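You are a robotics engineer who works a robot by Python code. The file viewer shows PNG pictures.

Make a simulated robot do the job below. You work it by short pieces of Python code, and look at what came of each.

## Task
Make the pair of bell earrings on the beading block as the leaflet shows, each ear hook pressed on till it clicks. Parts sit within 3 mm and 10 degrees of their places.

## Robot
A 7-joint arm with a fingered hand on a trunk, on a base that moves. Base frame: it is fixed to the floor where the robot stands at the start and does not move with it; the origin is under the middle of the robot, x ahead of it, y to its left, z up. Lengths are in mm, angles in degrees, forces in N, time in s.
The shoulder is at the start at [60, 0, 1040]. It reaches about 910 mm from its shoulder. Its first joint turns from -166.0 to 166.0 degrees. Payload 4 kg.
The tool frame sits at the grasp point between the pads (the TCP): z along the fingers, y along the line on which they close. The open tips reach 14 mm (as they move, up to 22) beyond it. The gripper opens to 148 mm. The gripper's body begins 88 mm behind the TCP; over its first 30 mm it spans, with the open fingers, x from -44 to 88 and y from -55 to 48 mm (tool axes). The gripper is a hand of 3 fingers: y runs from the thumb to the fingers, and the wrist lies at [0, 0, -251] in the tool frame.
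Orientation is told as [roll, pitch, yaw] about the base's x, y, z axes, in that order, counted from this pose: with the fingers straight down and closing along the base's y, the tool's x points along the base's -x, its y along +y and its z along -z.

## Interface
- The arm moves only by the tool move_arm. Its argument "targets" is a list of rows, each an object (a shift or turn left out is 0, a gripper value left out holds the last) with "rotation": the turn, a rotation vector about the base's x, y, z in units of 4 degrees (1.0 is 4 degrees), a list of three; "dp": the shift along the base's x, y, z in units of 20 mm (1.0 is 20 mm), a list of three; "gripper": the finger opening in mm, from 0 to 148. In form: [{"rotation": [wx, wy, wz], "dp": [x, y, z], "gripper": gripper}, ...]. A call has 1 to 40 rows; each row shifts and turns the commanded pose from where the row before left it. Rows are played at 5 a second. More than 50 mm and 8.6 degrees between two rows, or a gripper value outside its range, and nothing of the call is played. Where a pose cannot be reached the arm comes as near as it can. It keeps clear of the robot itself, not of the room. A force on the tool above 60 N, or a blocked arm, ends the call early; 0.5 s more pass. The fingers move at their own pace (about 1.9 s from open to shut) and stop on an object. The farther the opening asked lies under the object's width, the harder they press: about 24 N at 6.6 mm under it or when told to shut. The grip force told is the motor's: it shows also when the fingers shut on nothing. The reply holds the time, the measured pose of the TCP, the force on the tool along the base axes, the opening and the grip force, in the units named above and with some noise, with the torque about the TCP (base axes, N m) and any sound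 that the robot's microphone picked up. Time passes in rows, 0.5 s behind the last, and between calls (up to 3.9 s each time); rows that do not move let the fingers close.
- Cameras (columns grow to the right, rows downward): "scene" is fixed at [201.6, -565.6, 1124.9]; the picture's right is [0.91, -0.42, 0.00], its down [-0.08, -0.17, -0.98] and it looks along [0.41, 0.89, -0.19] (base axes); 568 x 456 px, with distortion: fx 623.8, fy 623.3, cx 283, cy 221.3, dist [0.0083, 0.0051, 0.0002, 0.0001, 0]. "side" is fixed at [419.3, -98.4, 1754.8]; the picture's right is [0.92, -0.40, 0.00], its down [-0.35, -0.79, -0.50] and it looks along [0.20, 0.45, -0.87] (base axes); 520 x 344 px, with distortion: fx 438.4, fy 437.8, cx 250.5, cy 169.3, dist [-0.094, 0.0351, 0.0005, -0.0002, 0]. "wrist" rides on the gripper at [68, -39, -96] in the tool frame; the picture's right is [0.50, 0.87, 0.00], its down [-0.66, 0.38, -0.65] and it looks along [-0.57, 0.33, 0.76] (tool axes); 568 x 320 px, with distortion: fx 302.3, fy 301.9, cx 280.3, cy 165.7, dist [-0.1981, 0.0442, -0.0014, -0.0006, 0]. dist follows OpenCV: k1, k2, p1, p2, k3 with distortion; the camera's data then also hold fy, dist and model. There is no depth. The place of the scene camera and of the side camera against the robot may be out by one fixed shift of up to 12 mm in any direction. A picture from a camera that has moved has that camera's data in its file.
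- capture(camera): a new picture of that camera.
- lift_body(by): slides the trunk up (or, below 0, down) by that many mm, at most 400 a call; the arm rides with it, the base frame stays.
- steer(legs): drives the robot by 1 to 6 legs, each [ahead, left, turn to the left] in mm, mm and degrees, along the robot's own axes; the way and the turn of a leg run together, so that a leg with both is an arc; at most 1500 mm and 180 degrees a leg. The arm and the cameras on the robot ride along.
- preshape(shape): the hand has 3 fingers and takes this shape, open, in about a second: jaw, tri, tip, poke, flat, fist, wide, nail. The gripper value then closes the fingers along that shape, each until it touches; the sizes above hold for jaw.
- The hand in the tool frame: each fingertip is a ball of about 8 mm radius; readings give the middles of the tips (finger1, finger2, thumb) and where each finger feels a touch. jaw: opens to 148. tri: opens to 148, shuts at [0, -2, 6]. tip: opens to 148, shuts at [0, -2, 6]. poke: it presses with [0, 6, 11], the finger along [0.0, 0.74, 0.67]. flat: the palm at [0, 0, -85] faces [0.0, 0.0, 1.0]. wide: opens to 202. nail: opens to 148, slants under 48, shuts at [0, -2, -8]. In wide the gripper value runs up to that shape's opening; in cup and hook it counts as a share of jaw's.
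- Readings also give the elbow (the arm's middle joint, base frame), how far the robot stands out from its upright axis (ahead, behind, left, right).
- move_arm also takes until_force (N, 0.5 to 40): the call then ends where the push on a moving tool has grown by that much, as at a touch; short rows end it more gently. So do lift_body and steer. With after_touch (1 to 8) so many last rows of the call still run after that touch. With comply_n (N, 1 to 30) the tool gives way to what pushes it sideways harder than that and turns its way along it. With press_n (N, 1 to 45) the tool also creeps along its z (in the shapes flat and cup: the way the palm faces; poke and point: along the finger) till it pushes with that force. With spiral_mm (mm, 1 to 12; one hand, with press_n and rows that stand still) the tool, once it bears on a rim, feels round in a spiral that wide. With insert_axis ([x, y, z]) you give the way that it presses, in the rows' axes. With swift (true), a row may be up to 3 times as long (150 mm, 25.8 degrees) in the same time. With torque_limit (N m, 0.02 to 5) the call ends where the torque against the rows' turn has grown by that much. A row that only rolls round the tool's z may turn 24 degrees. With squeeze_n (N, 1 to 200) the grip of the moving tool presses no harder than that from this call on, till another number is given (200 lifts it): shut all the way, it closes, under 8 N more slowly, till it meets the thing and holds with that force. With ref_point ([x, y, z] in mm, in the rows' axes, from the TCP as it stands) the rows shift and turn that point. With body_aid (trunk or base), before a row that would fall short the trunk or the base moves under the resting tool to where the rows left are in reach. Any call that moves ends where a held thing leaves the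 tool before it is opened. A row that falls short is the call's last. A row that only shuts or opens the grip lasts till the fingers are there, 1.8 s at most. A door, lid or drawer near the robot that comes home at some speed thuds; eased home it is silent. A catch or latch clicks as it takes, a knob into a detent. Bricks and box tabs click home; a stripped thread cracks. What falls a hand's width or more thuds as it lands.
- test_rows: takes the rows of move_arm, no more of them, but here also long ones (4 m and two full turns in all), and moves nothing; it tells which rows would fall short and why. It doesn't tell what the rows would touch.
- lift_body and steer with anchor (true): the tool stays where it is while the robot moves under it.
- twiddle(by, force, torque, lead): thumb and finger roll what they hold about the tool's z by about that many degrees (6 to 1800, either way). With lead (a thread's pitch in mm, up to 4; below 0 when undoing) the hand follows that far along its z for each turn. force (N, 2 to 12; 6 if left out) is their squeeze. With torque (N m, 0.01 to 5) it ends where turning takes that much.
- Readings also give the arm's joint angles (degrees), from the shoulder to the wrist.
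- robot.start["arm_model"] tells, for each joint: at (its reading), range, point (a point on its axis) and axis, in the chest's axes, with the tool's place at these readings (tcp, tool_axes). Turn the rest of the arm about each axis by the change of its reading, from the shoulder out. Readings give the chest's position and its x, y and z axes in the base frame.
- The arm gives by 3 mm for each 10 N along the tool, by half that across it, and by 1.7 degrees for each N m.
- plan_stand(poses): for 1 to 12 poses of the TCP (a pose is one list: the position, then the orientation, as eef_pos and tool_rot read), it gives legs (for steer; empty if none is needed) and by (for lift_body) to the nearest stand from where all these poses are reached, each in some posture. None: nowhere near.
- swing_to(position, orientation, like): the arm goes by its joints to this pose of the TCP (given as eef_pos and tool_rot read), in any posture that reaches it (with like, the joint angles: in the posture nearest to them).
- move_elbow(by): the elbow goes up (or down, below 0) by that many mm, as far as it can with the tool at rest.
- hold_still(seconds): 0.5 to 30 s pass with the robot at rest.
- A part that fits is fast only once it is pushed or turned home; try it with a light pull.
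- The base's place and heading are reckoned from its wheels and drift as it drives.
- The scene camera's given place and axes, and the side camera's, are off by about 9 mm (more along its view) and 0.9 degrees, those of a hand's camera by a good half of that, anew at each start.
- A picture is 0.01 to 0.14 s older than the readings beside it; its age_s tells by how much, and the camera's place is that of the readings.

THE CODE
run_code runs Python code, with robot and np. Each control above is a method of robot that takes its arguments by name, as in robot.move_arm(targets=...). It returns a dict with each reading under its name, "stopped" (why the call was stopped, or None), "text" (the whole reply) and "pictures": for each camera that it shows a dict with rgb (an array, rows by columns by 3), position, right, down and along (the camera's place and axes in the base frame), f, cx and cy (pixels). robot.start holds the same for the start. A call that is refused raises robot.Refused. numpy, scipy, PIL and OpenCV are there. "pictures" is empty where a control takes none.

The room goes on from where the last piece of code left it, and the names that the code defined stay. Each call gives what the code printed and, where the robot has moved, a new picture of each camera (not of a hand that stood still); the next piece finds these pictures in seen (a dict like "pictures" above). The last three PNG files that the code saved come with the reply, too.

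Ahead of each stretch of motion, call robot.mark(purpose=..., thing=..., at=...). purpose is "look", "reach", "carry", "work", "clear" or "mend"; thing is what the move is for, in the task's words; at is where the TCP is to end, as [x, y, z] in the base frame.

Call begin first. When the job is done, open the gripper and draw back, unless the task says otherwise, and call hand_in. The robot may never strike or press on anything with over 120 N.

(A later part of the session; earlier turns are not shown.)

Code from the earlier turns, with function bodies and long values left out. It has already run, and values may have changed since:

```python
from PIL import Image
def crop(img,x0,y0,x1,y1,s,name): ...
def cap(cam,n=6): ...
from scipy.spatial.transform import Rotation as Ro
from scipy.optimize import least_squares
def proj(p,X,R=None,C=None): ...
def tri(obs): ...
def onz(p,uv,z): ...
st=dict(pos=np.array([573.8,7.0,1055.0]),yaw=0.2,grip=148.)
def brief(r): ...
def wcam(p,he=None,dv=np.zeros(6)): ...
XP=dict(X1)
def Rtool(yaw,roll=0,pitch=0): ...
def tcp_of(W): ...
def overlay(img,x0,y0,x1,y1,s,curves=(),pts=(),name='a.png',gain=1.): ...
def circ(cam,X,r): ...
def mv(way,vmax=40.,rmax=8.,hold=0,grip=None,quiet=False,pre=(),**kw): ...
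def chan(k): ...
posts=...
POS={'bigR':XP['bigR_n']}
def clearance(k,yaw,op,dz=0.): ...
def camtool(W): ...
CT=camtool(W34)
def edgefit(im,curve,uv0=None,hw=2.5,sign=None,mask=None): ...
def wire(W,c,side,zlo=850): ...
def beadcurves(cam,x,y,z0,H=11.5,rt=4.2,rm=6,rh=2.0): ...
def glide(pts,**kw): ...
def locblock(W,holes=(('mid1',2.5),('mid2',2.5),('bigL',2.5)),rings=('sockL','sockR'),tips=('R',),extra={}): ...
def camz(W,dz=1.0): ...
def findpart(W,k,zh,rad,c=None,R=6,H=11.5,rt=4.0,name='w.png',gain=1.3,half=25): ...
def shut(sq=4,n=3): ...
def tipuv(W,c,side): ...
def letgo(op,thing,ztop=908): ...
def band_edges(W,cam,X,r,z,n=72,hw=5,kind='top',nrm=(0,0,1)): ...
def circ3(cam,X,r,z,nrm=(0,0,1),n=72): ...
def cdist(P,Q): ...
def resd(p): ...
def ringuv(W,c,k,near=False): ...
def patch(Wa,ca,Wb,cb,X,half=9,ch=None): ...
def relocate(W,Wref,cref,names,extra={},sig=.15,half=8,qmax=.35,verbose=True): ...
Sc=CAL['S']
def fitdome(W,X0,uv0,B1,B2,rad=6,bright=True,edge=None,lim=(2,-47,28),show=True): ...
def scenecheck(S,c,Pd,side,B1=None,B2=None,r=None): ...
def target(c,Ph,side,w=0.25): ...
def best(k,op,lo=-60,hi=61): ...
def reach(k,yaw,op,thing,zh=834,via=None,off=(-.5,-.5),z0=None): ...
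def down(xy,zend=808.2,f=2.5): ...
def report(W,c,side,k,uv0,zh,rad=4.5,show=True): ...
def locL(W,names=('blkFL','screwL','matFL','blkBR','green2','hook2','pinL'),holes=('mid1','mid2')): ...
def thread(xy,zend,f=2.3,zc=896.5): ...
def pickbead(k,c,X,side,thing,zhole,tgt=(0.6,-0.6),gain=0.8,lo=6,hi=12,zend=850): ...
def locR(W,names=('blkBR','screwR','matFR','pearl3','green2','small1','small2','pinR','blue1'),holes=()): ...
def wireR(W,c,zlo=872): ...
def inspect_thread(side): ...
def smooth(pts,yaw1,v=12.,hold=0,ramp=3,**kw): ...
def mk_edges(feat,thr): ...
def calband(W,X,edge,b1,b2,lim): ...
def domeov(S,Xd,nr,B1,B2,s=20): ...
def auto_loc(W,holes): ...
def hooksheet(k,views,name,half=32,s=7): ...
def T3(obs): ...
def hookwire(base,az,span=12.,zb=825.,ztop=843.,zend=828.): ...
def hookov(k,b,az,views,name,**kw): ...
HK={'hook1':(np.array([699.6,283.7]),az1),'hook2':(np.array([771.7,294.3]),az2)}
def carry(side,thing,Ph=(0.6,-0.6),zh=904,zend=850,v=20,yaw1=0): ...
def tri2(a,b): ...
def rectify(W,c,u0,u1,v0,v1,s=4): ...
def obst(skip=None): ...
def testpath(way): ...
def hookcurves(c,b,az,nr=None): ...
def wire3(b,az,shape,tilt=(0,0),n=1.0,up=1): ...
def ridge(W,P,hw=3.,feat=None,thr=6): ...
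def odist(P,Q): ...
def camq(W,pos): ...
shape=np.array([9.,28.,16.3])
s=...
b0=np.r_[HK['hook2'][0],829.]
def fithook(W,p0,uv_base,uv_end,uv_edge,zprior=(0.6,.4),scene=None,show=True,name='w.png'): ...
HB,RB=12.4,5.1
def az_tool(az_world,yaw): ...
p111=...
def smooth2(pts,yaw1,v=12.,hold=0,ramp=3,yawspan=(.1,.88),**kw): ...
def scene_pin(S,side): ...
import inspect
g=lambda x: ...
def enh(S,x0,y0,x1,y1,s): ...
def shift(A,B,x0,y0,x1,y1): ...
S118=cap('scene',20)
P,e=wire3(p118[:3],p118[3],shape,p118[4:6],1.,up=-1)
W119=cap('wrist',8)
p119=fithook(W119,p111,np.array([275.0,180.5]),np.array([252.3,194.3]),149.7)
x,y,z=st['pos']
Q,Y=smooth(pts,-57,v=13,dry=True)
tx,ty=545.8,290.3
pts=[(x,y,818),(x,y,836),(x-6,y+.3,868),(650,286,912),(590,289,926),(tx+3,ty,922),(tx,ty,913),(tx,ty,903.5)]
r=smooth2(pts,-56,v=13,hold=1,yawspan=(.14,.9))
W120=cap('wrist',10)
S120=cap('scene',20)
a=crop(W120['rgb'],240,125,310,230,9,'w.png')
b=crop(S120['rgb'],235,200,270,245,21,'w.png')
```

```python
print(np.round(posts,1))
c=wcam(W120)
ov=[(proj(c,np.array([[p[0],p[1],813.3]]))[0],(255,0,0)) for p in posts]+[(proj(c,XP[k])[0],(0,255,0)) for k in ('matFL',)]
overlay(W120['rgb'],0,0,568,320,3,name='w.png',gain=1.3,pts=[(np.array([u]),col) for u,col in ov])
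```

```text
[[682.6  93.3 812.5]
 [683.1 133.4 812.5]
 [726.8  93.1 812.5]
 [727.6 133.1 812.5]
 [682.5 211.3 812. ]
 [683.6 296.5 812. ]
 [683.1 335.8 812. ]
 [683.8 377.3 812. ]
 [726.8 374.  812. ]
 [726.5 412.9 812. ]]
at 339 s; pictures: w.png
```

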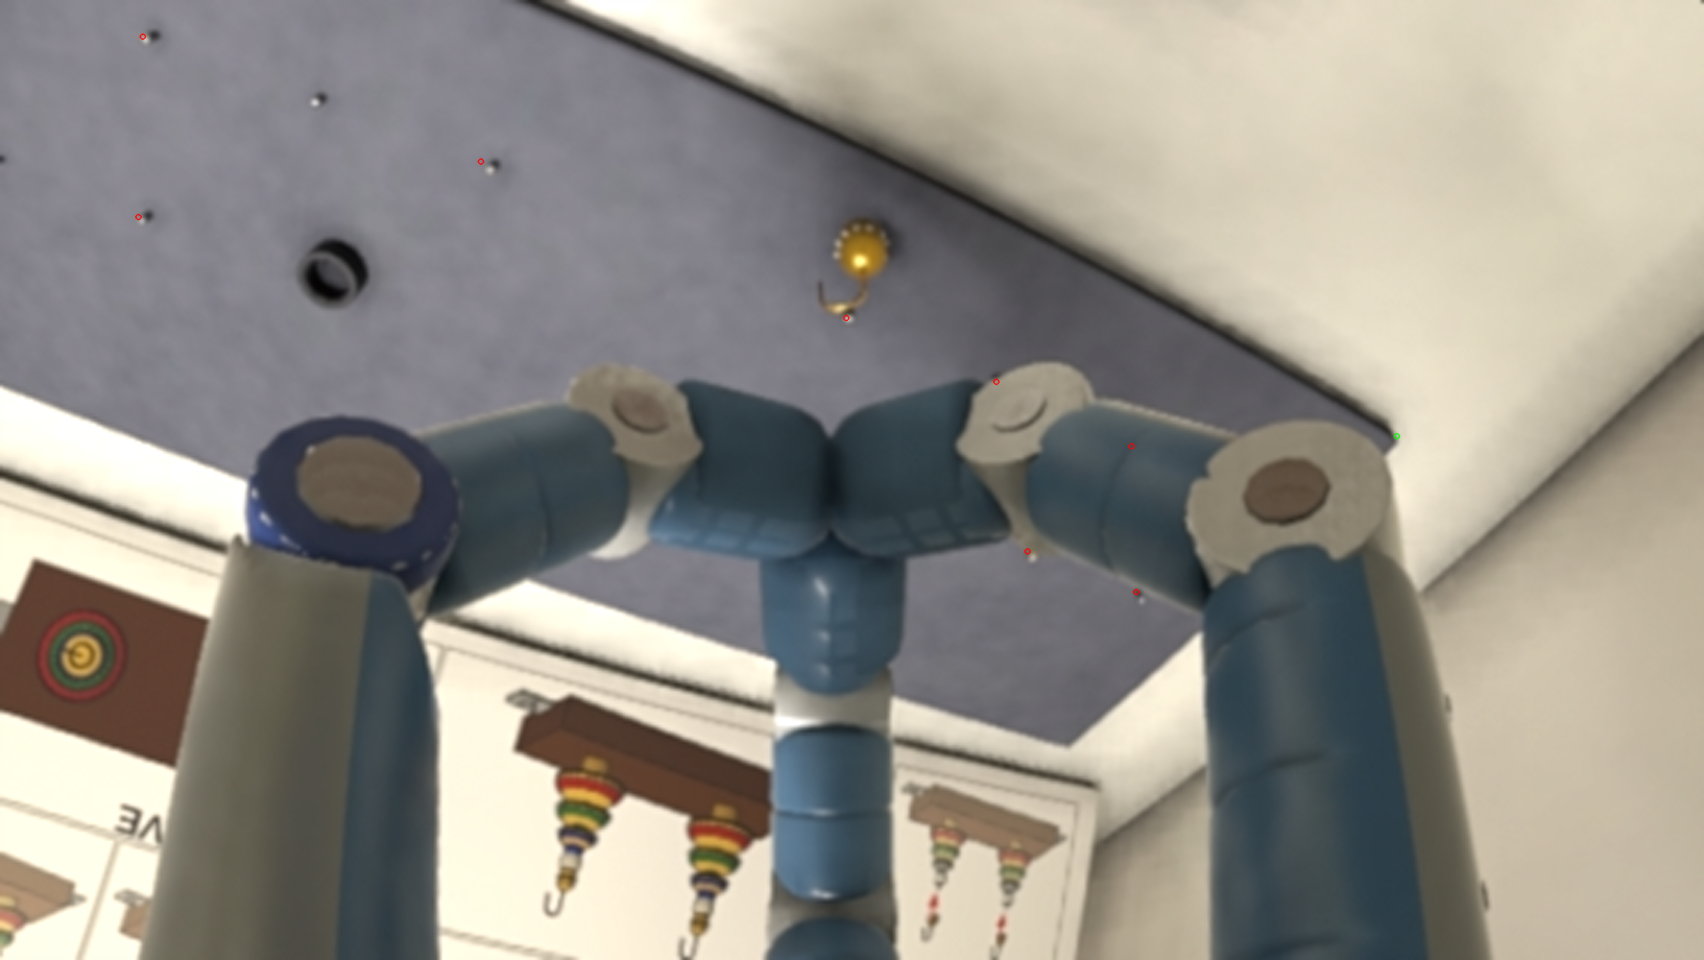

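```python
c=wcam(W120)
b0=onz(c,[287.0,83.6],816.3) ; print(b0, tcp_of(W120)[0], tri([c,Sc],[[287.0,83.6],[321.0,273.3]]) if True else '')
```

```text
Traceback (most recent call last):
  File "code180", line 2, in <module>
    b0=onz(c,[287.0,83.6],816.3) ; print(b0, tcp_of(W120)[0], tri([c,Sc],[[287.0,83.6],[321.0,273.3]]) if True else '')
                                                              ~~~^^^^^^^^^^^^^^^^^^^^^^^^^^^^^^^^^^^^^
TypeError: tri() takes 1 positional argument but 2 were given
at 339 s; pictures: none, as the robot has not moved
```

```python
print(b0,tcp_of(W120)[0]); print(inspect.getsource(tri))
def fw(p):
    b=np.r_[p[:2],809.]; P,e=wire3(b,p[2],shape,(0,0),.5,up=1)
    return np.r_[(proj(c,b+[0,0,7.3])[0]-[287.1,83.5])/.4,(proj(c,e)[0]-[272.8,93.6])/[.4,.8],odist(proj(c,P),np.array([[287.6,92.],[287.7,96.],[285.6,100.],[279.5,102.6],[274.5,101.5],[273.0,97.5]]))/.4,
                 (proj(Sc,b+[0,0,6.2])[0]-[321.0,273.8])/[.6,1.5],(proj(Sc,e)[0][0]-proj(Sc,b+[0,0,17])[0][0]-5.1)/.4]
s=least_squares(fw,[b0[0],b0[1],-30]); print(s.x.round(2),s.fun.round(1))
hb=s.x[:2].copy(); haz=s.x[2]
P,e=wire3(np.r_[hb,809.],haz,shape,(0,0),.5,up=1)
overlay(W120['rgb'],255,55,320,125,12,name='w.png',gain=1.5,curves=[(proj(c,P),(0,255,0)),(circ(c,np.r_[hb,809.],5.1),(0,255,255))])
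HK['hook1']=(hb,haz); POS['hook1']=np.r_[hb,814.]
for op in (18,20,22):
    print(op,[(y,float(round(clearance('hook1',y,op,-1)[0],1)),clearance('hook1',y,op,-1)[1][:5]) for y in range(-70,75,6)])
```

```text
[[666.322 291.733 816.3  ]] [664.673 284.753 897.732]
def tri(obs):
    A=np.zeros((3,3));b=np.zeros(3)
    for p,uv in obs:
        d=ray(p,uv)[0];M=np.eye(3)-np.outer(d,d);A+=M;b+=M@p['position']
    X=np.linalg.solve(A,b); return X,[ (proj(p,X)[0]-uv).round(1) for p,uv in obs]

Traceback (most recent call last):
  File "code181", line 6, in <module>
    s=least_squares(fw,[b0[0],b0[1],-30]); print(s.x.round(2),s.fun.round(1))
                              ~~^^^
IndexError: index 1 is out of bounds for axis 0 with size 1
at 339 s; pictures: none, as the robot has not moved
```

```python
b0=np.ravel(b0)
s=least_squares(fw,[b0[0],b0[1],-30]); print(s.x.round(2),s.fun.round(1))
hb=s.x[:2].copy(); haz=s.x[2]
P,e=wire3(np.r_[hb,809.],haz,shape,(0,0),.5,up=1)
overlay(W120['rgb'],255,55,320,125,12,name='w.png',gain=1.5,curves=[(proj(c,P),(0,255,0)),(circ(c,np.r_[hb,809.],5.1),(0,255,255))])
HK['hook1']=(hb,haz); POS['hook1']=np.r_[hb,814.]
for op in (18,20,22):
    print(op,[(y,float(round(clearance('hook1',y,op,-1)[0],1)),clearance('hook1',y,op,-1)[1][:5]) for y in range(-70,75,6)])
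```

```text
[666.62 291.94 -51.29] [-0.   1.5  1.6  0.5  0.8  0.8  0.7  1.5 -0.2  0.7  0.1 -0.3 -0.4]
18 [(-70, -1.8, 'w2hoo'), (-64, -1.4, 'w2hoo'), (-58, -0.8, 'w2hoo'), (-52, -0.0, 'w2hoo'), (-46, -1.0, 'post5'), (-40, -2.6, 'post5'), (-34, -4.2, 'post5'), (-28, -5.6, 'post5'), (-22, -6.5, 'post5'), (-16, -6.7, 'post5'), (-10, -6.7, 'post5'), (-4, -5.9, 'post5'), (2, -4.6, 'post5'), (8, -3.1, 'post5'), (14, -1.5, 'post5'), (20, -1.2, 'w2hoo'), (26, -1.7, 'w2hoo'), (32, -2.1, 'w2hoo'), (38, -2.2, 'w2hoo'), (44, -2.1, 'w2hoo'), (50, -1.8, 'w2hoo'), (56, -1.4, 'w2hoo'), (62, -0.8, 'w2hoo'), (68, -0.0, 'w2hoo'), (74, -1.0, 'post5')]
20 [(-70, -0.9, 'w2hoo'), (-64, -0.4, 'w2hoo'), (-58, 0.2, 'w2hoo'), (-52, 0.9, 'w2hoo'), (-46, -0.8, 'post5'), (-40, -2.4, 'post5'), (-34, -4.1, 'post5'), (-28, -5.5, 'post5'), (-22, -6.5, 'post5'), (-16, -6.7, 'post5'), (-10, -6.7, 'post5'), (-4, -5.9, 'post5'), (2, -4.5, 'post5'), (8, -2.9, 'post5'), (14, -1.2, 'post5'), (20, -0.3, 'w2hoo'), (26, -0.8, 'w2hoo'), (32, -1.1, 'w2hoo'), (38, -1.2, 'w2hoo'), (44, -1.1, 'w2hoo'), (50, -0.9, 'w2hoo'), (56, -0.4, 'w2hoo'), (62, 0.2, 'w2hoo'), (68, 0.9, 'w2hoo'), (74, -0.8, 'post5')]
22 [(-70, 0.1, 'w2hoo'), (-64, 0.5, 'w2hoo'), (-58, 1.1, 'w2hoo'), (-52, 1.3, 'post5'), (-46, -0.4, 'post5'), (-40, -2.1, 'post5'), (-34, -3.8, 'post5'), (-28, -5.3, 'post5'), (-22, -6.4, 'post5'), (-16, -6.7, 'post5'), (-10, -6.5, 'post5'), (-4, -5.7, 'post5'), (2, -4.3, 'post5'), (8, -2.6, 'post5'), (14, -0.9, 'post5'), (20, 0.7, 'w2hoo'), (26, 0.2, 'w2hoo'), (32, -0.1, 'w2hoo'), (38, -0.2, 'w2hoo'), (44, -0.1, 'w2hoo'), (50, 0.1, 'w2hoo'), (56, 0.5, 'w2hoo'), (62, 1.1, 'w2hoo'), (68, 1.3, 'post5'), (74, -0.4, 'post5')]
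at 339 s; pictures: w.png
```

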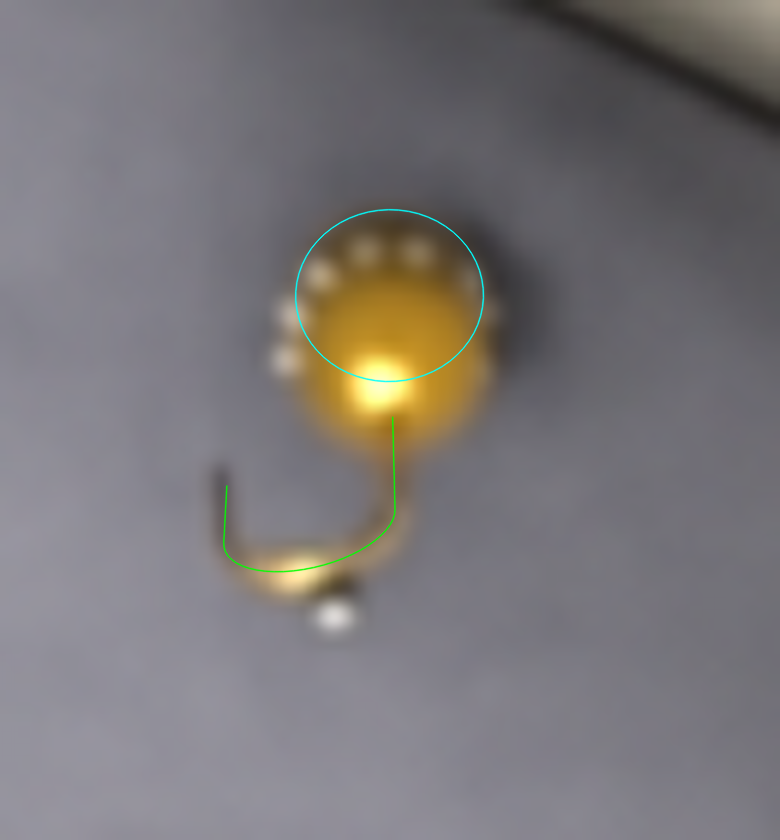

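```python
st['pos']=np.array([664.5,285.1,896.4]); st['R']=Ro.from_euler('xyz',[-.1,-.4,-4.1],degrees=True).as_matrix()@Rtool(0); st['grip']=0
robot.mark(purpose='mend',thing='dropped ear hook',at=[666.4,291.7,808])
r=mv([([666.0,290.5,862],-46,22),([666.4,291.7,848],-57,25),([666.4,291.7,839],-57,25)],vmax=9,rmax=7.5,hold=1)
W121=cap('wrist',8); S121=cap('scene',16)
crop(W121['rgb'],200,70,360,230,6,'w.png'); crop(S121['rgb'],295,235,350,290,16,'s.png')
```

```text
cmd [666.4 291.7 839. ]
{'t': 341.5, 'stopped': None, 'eef_pos': [664.1, 291.5, 840.9], 'tool_rot': [-0.1, -0.1, -57.1], 'contact_force': [-0.1, -0.4, 0.3], 'gripper_width': 24.6, 'finger_force': 0.1}
   fingertips: [[17.0, 9.9, -8.0], [-17.2, 10.3, -8.1], [-0.2, -21.2, -8.1]]
   joint angles: [-9.7, 30.6, 14.3, 109.8, -11.2, 40.9, -2.2]
   joints allow a turn about the tool's z of: [230.0, -210.0]
   chest position: [197.8, 132.2, 1038.9]
at 341 s; pictures: scene, wrist, side, w.png, s.png
```

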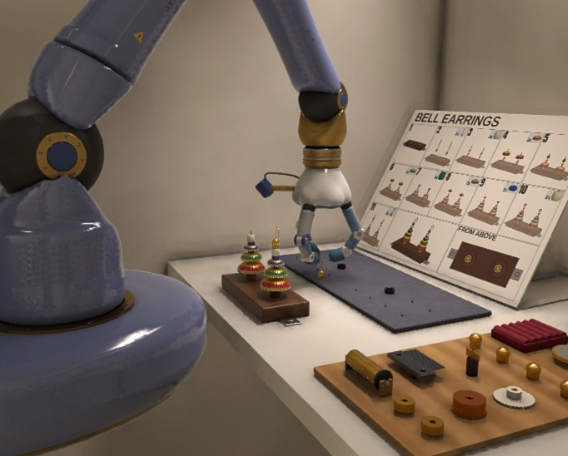

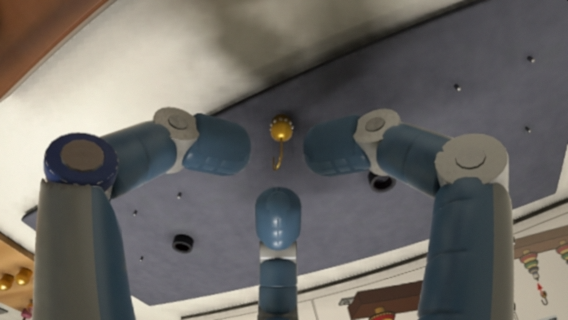

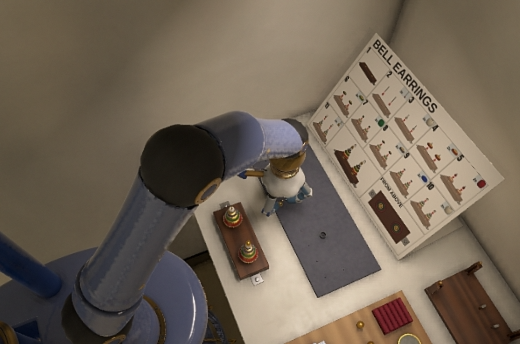

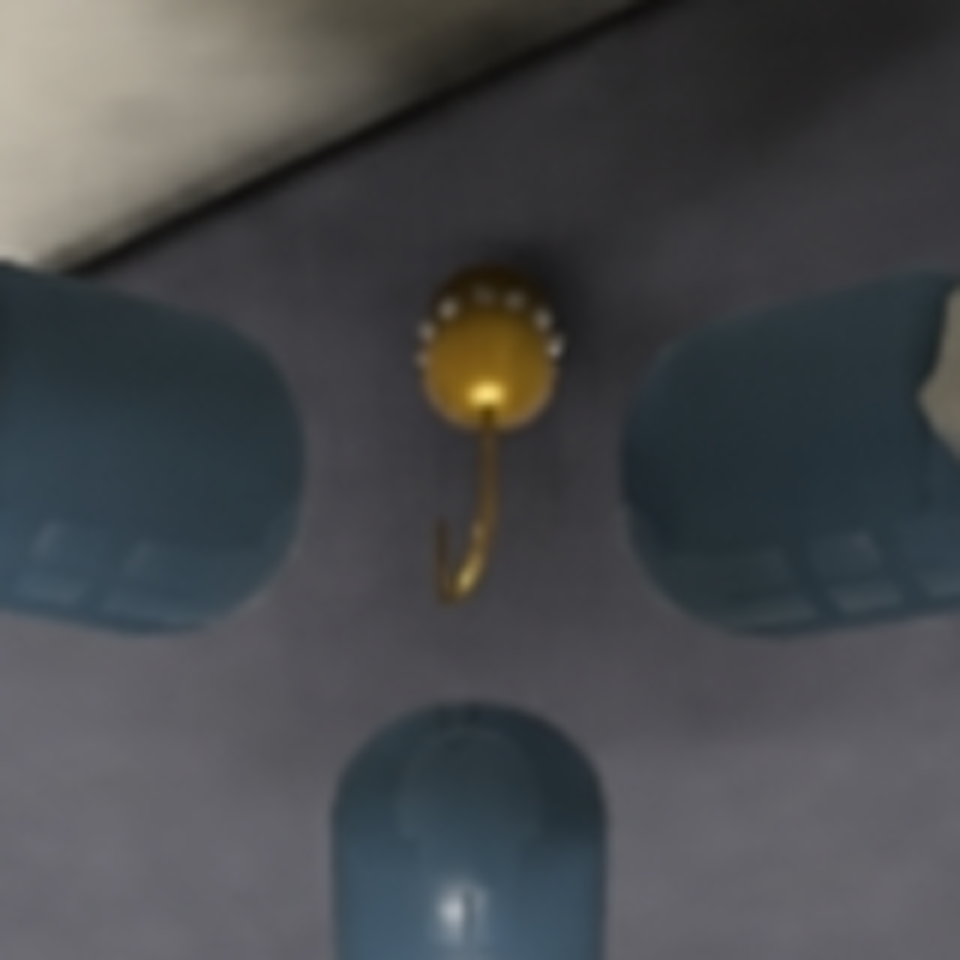

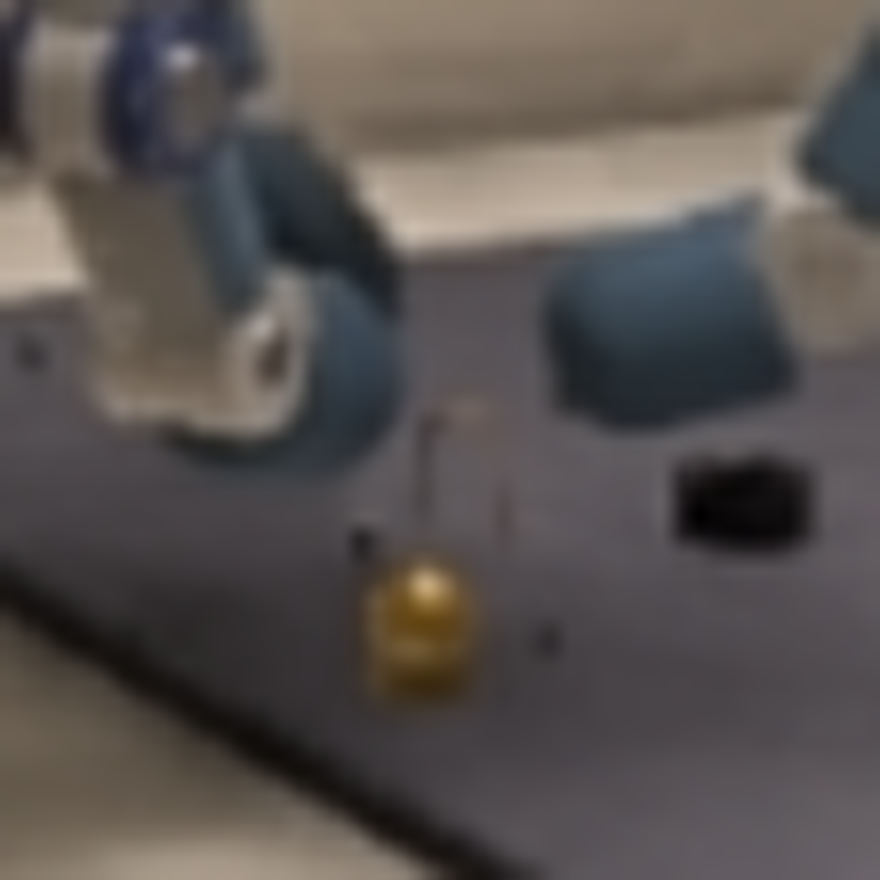

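```python
p121=fithook(W121,[-1,1.5,32.8,175,0,0],np.array([280.8,138.0]),np.array([273.0,156.3]),113.5,zprior=(32.8,.6),show=False,scene=lambda p,P,e,ax:p[4:6]/.005)
P,e=wire3(p121[:3],p121[3],shape,p121[4:6],1.,up=-1)
overlay(W121['rgb'],240,105,315,180,12,name='w.png',gain=1.8,curves=[(proj(CT,P),(0,255,0)),(circ3(CT,p121[:3],RB,0,np.array([0,0,-1.])),(0,255,255))],pts=[(proj(CT,e),(255,0,0))])
print('world offset',(st['R']@p121[:3]).round(2),'az',180-p121[3]-57.1, tcp_of(W121)[0].round(2))
c1=wcam(W121); print(tri([(c,np.array([287.1,83.5])),(c1,np.array([281.0,129.8]))]))
```

```text
base [-0.9   3.02 32.58] az 175.2 tilt [-0.1  0.1] sd [0.47 0.29 0.63 0.96] [0.3 0.3] res [ 0.2  0.3  0.6 -1.4  1.2 -0.4 -0.2  0.2]
world offset [  3.02   0.89 -32.58] az -52.303860525669485 [665.12 290.75 840.89]
(array([666.801, 291.986, 816.061]), [array([-0.1,  0.7]), array([-0.6, -0.7])])
at 341 s; pictures: w.png
```

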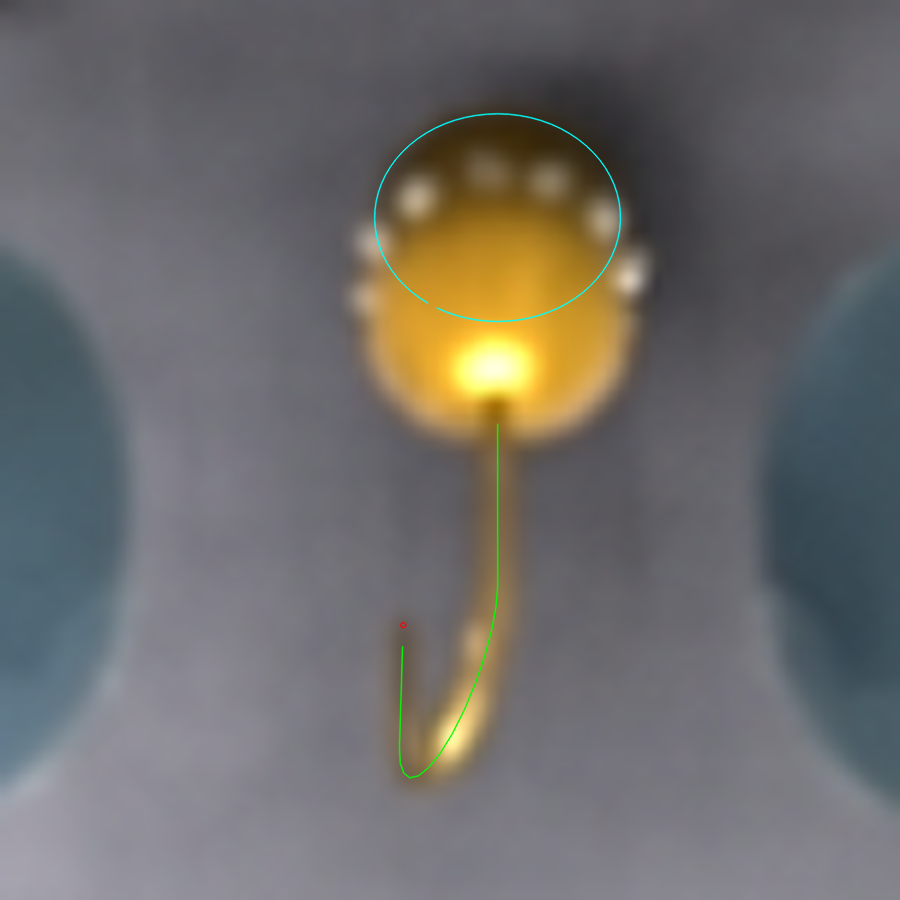

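```python
st['pos']=np.array([664.1,291.2,840.7])
X,Y_=664.1+2.8,291.2+.7
r=glide([(X-.8,Y_-.2,837.5),(X,Y_,832),(X,Y_,826),(X,Y_,820),(X,Y_,815),(X,Y_,811.8),(X,Y_,810.5)],until_force=2.5)
W122=cap('wrist',8); S122=cap('scene',16)
crop(W122['rgb'],200,95,360,255,6,'w.png'); crop(S122['rgb'],295,240,350,295,16,'s.png')
```

```text
cmd [666.9 291.9 810.5]
{'t': 343.3, 'stopped': None, 'eef_pos': [667.1, 292.3, 808.9], 'tool_rot': [-0.1, -0.1, -57.1], 'contact_force': [0.2, 0.3, -0.1], 'gripper_width': 24.6, 'finger_force': 0.2}
   fingertips: [[17.0, 9.9, -8.0], [-17.2, 10.3, -8.1], [-0.2, -21.2, -8.1]]
   joint angles: [-10.6, 34.7, 13.1, 109.5, -12.5, 37.3, -1.3]
   joints allow a turn about the tool's z of: [230.0, -210.0]
   chest position: [197.8, 132.3, 1038.9]
at 343 s; pictures: scene, wrist, side, w.png, s.png
```

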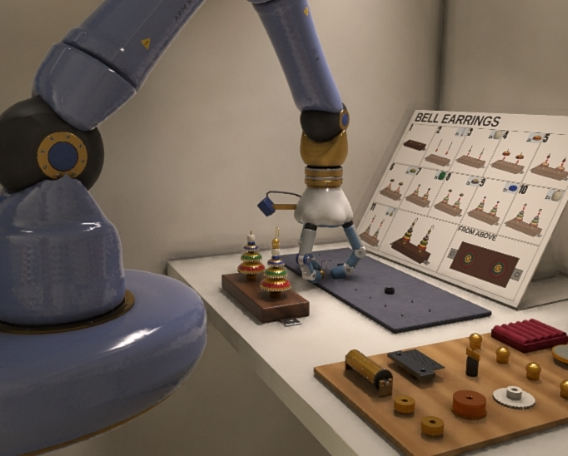

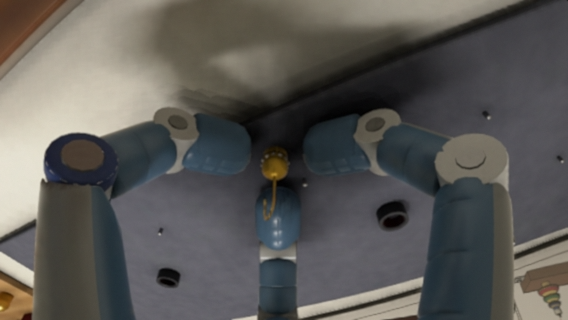

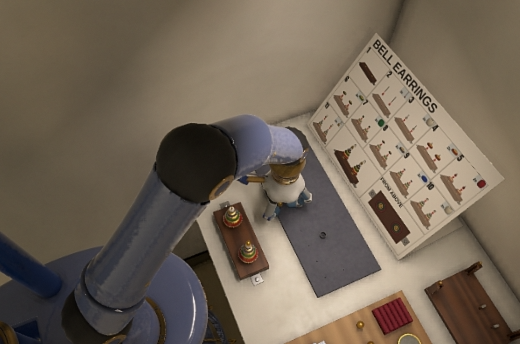

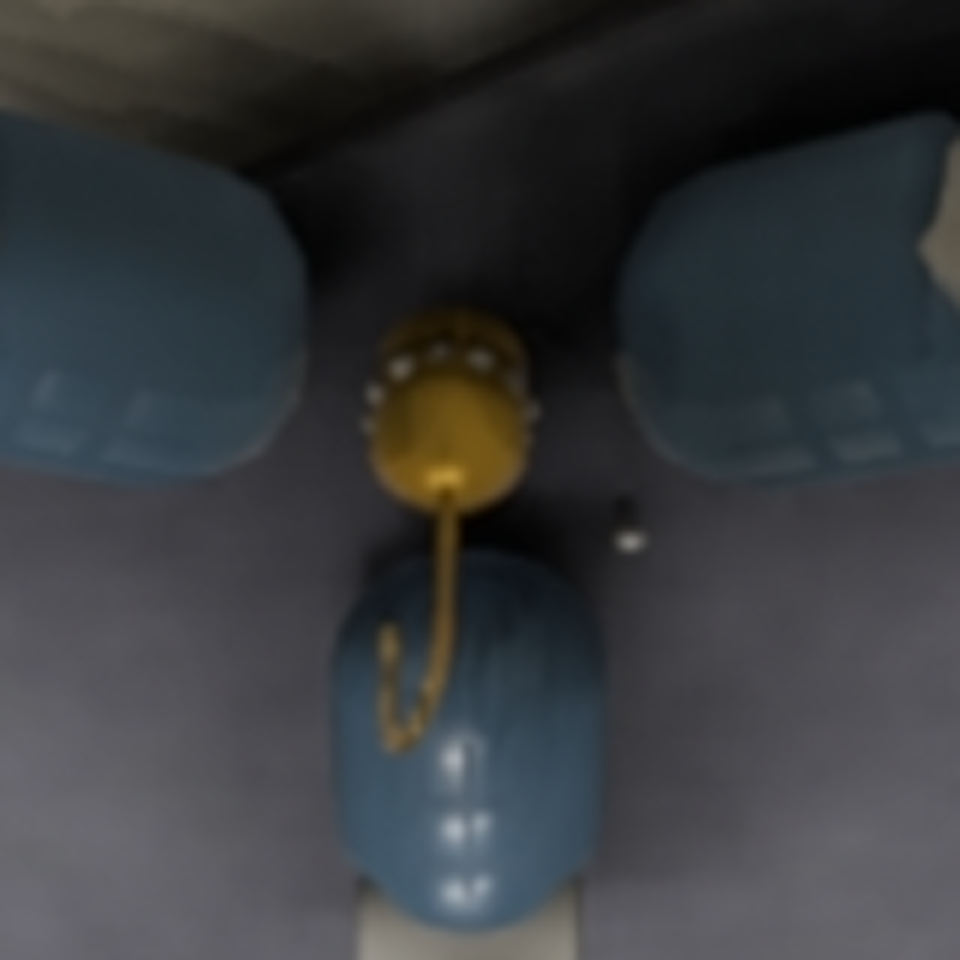

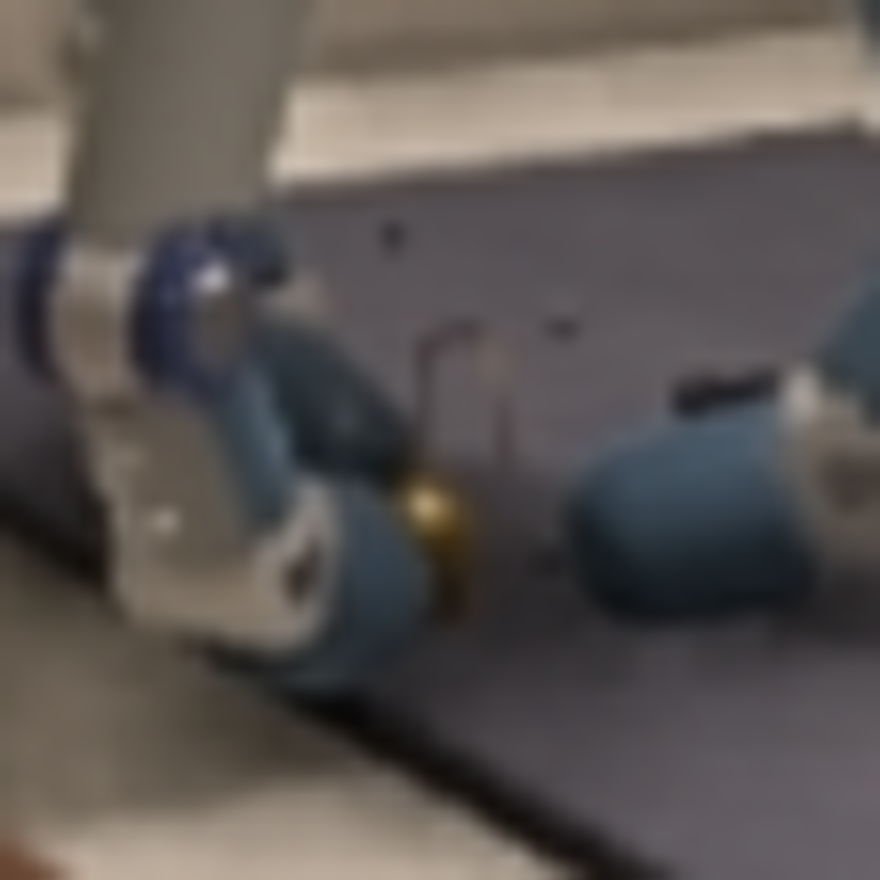

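```python
p122=fithook(W122,[0,0,1,175,0,0],np.array([273.7,176.3]),np.array([264.2,198.7]),145.8,zprior=(0.8,.6),show=True,scene=lambda p,P,e,ax:p[4:6]/.005)
print('world offset',(st['R']@p122[:3]).round(2),'az',180-p122[3]-57.1)
```

```text
base [ 1.57 -1.39  0.89] az 174.7 tilt [0. 0.] sd [0.42 0.24 0.51 0.56] [0.3 0.2] res [ 0.9  0.9  1.4  0.1 -0.2  0.2  0.   0. ]
world offset [-2.02  0.56 -0.89] az -51.775650244330855
at 343 s; pictures: w.png
```

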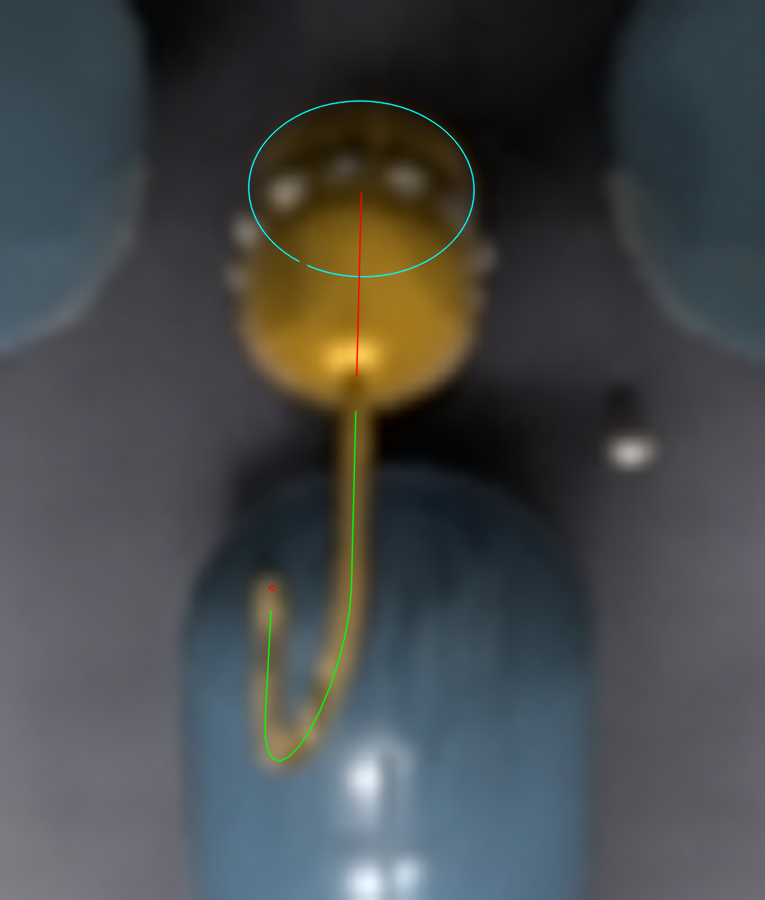

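```python
x,y,z=st['pos']
r=glide([(x-2.2,y+.7,z)])
r=robot.move_arm(targets=[dict(dp=[0,0,0])]*3,press_n=3); brief(r)
W123=cap('wrist',6)
p123=fithook(W123,[0,0,0,175,0,0],np.array([275.5,180.]),np.array([266.,203.]),149.5,zprior=(0.,.6),show=False,scene=lambda p,P,e,ax:p[4:6]/.005)
crop(W123['rgb'],200,95,360,255,6,'w.png')
```

```text
cmd [664.7 292.6 810.5]
{'t': 343.7, 'stopped': None, 'eef_pos': [664.6, 293.2, 809.6], 'tool_rot': [-0.1, -0.1, -57.0], 'contact_force': [0.0, 0.0, 0.6], 'gripper_width': 24.6, 'finger_force': 0.1}
   fingertips: [[17.0, 9.9, -8.0], [-17.2, 10.3, -8.1], [-0.2, -21.2, -8.1]]
   joint angles: [-10.8, 34.4, 13.1, 110.2, -12.5, 36.9, -1.1]
   joints allow a turn about the tool's z of: [230.0, -210.0]
   chest position: [197.6, 132.3, 1038.9]
{'t': 344.7, 'stopped': None, 'eef_pos': [665.1, 293.2, 807.6], 'tool_rot': [0.0, -0.1, -57.0], 'contact_force': [0.4, -0.2, 2.8], 'gripper_width': 25.0, 'finger_force': 0.0}
   mean force: [0.0, -0.08, 0.8]
   fingertips: [[17.0, 9.9, -8.0], [-17.2, 10.3, -8.1], [-0.2, -21.2, -8.1]]
   touch: [[16.3, 10.4, -0.7], [-16.6, 8.6, 0.2], [0.1, -20.3, 0.1]]
   joint angles: [-10.9, 34.6, 13.0, 110.1, -12.5, 36.7, -1.0]
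   joints allow a turn about the tool's z of: [230.0, -210.0]
   chest position: [197.6, 132.2, 1039.0]
base [ 3.22 -1.74 -3.65] az 173.0 tilt [0.  1.2] sd [0.56 0.28 0.61 0.52] [0.3 0.6] res [ 1.8  2.8  1.5  3.1  0.2 -6.1  0.1  4.1]
at 345 s; pictures: scene, wrist, side, w.png
```

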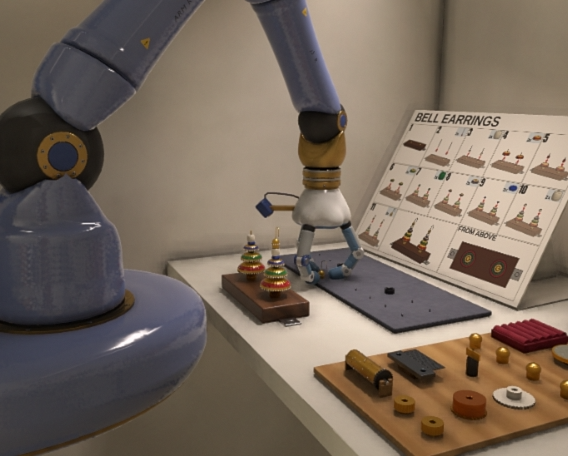

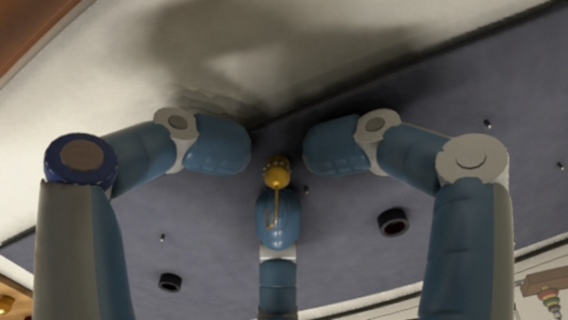

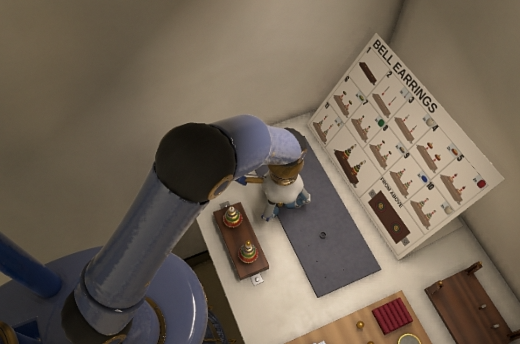

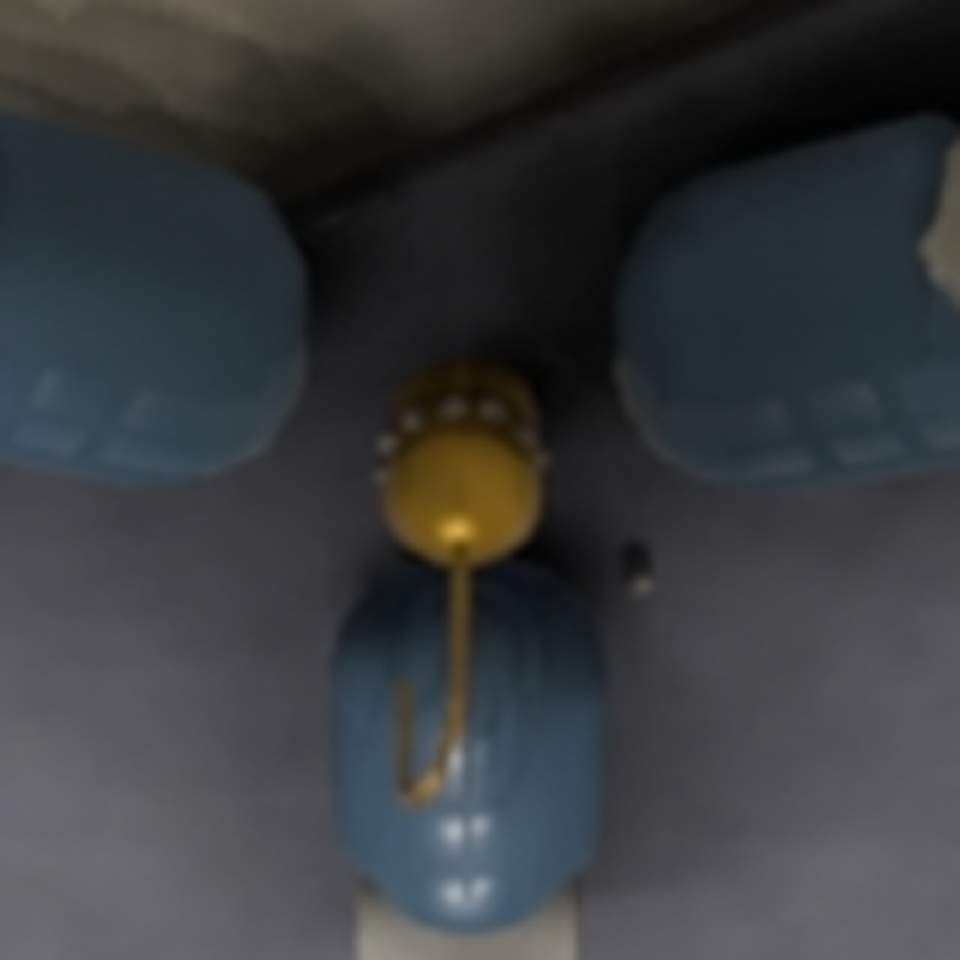

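```python
S123=cap('scene',16)
for zp in (-0.5,0,.5):
    p123=fithook(W123,[-1,1,0,175,0,0],np.array([276.2,185.3]),np.array([266.8,208.0]),154.6,zprior=(zp,.1),show=zp==0,scene=lambda p,P,e,ax:p[4:6]/.005)
    print((st['R']@p123[:3]).round(2))
a=crop(S122['rgb'],300,250,345,290,18,'s.png'); b=crop(S123['rgb'],300,250,345,290,18,'s.png'); Image.fromarray(g(np.hstack([a,b]))).save('s.png')
print(shift(S122,S123,328,268,345,281),shift(S122,S123,300,262,320,283))
print(shift(W122,W123,375,200,412,235),shift(W122,W123,480,106,496,124),shift(W122,W123,155,265,185,292))
```

```text
base [-0.86  0.95 -0.48] az 174.3 tilt [0.1 0. ] sd [0.17 0.13 0.1  0.53] [0.3 0.2] res [ 0.6  0.2  0.4 -0.3 -0.6  0.2  0.3  0.1]
[ 1.27 -0.21  0.48]
base [-1.3   1.17  0.01] az 174.4 tilt [0.1 0.1] sd [0.16 0.13 0.1  0.54] [0.3 0.2] res [ 0.6  0.1  0.4 -0.2 -0.1  0.1  0.2  0.4]
[ 1.69 -0.45 -0.01]
base [-1.73  1.39  0.49] az 174.5 tilt [0.  0.2] sd [0.16 0.14 0.1  0.54] [0.3 0.3] res [ 0.6  0.   0.3 -0.1  0.4 -0.1  0.1  0.7]
[ 2.11 -0.7  -0.49]
(array([0., 0.]), np.float64(7.5)) (array([0., 2.]), np.float64(18.6))
(array([0.84, 6.65]), np.float64(3.2)) (array([-2.13,  2.16]), np.float64(15.8)) (array([1.64, 4.62]), np.float64(2.7))
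at 345 s; pictures: w.png, s.png
```

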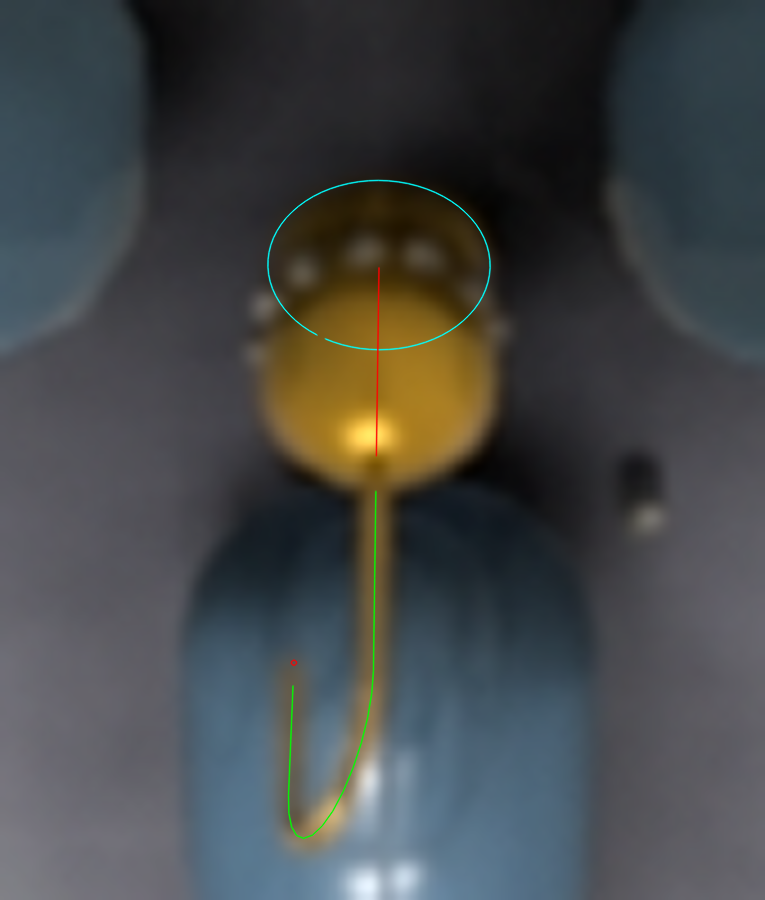

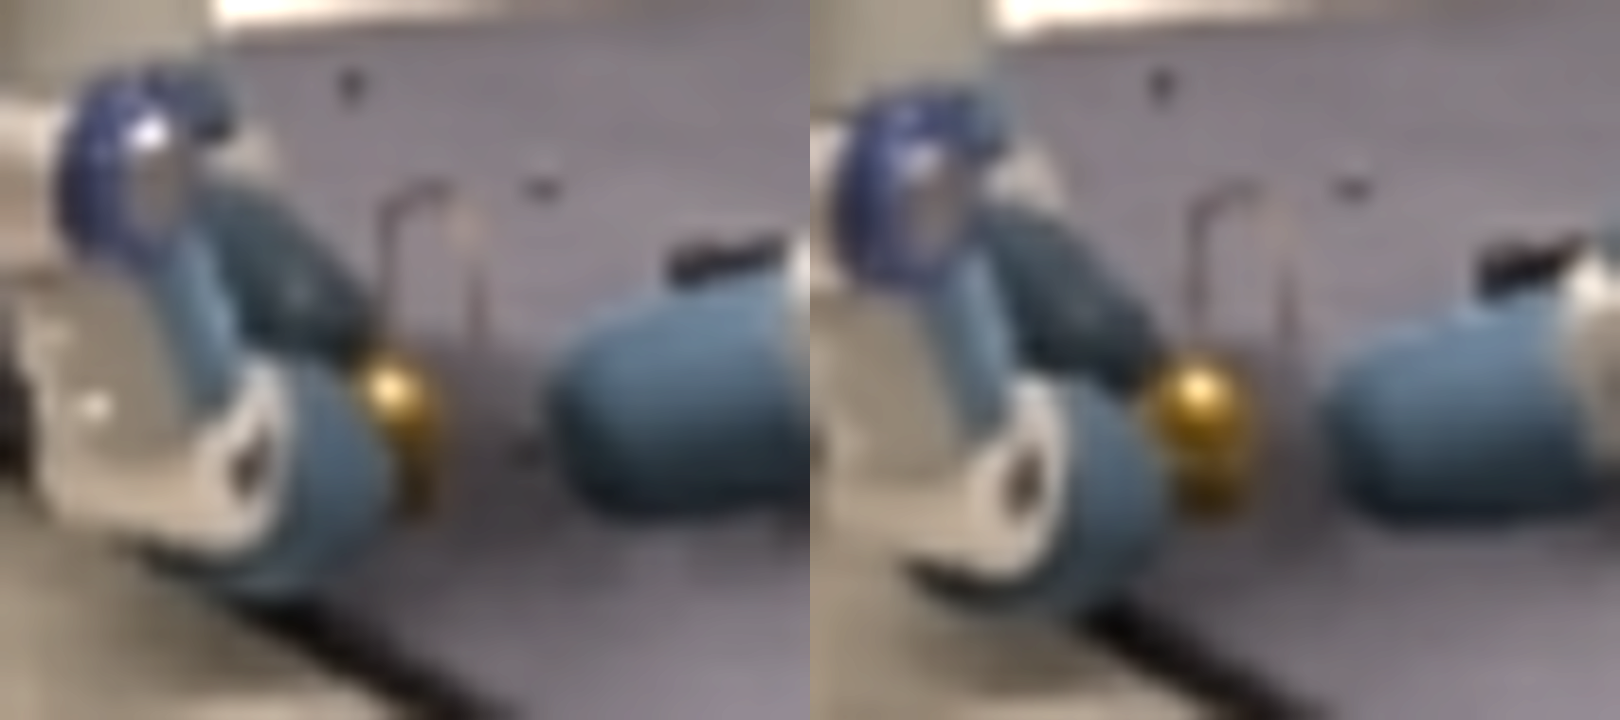

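```python
r=robot.move_arm(targets=[dict(dp=[.6/20,-.2/20,0],gripper=0)]+[dict(dp=[0,0,0],gripper=0)]*3,squeeze_n=5,press_n=3); st['grip']=0; brief(r)
W124=cap('wrist',8); S124=cap('scene',12)
a=crop(W119['rgb'],240,140,310,235,10,'w.png'); b=crop(W124['rgb'],240,140,310,235,10,'w.png')
Image.fromarray(np.hstack([g(a),g(b)])).save('w.png'); crop(S124['rgb'],300,250,345,290,18,'s.png')
```

```text
{'t': 346.0, 'stopped': None, 'eef_pos': [665.2, 293.3, 807.2], 'tool_rot': [0.0, -0.1, -57.0], 'contact_force': [0.0, 0.8, 1.5], 'gripper_width': 8.8, 'finger_force': 4.8}
   mean force: [0.3, 0.13, 3.61]
   fingertips: [[8.7, 4.7, -8.8], [-10.3, 5.5, -9.4], [0.0, -12.8, -9.3]]
   touch: [[4.3, 3.1, -7.5], [-5.3, 3.0, -6.7], [0.5, -7.2, -7.0]]
   joint angles: [-10.9, 34.7, 13.0, 110.1, -12.5, 36.6, -1.0]
   joints allow a turn about the tool's z of: [230.0, -210.0]
   chest position: [197.7, 132.3, 1038.9]
at 346 s; pictures: scene, wrist, side, w.png, s.png
```

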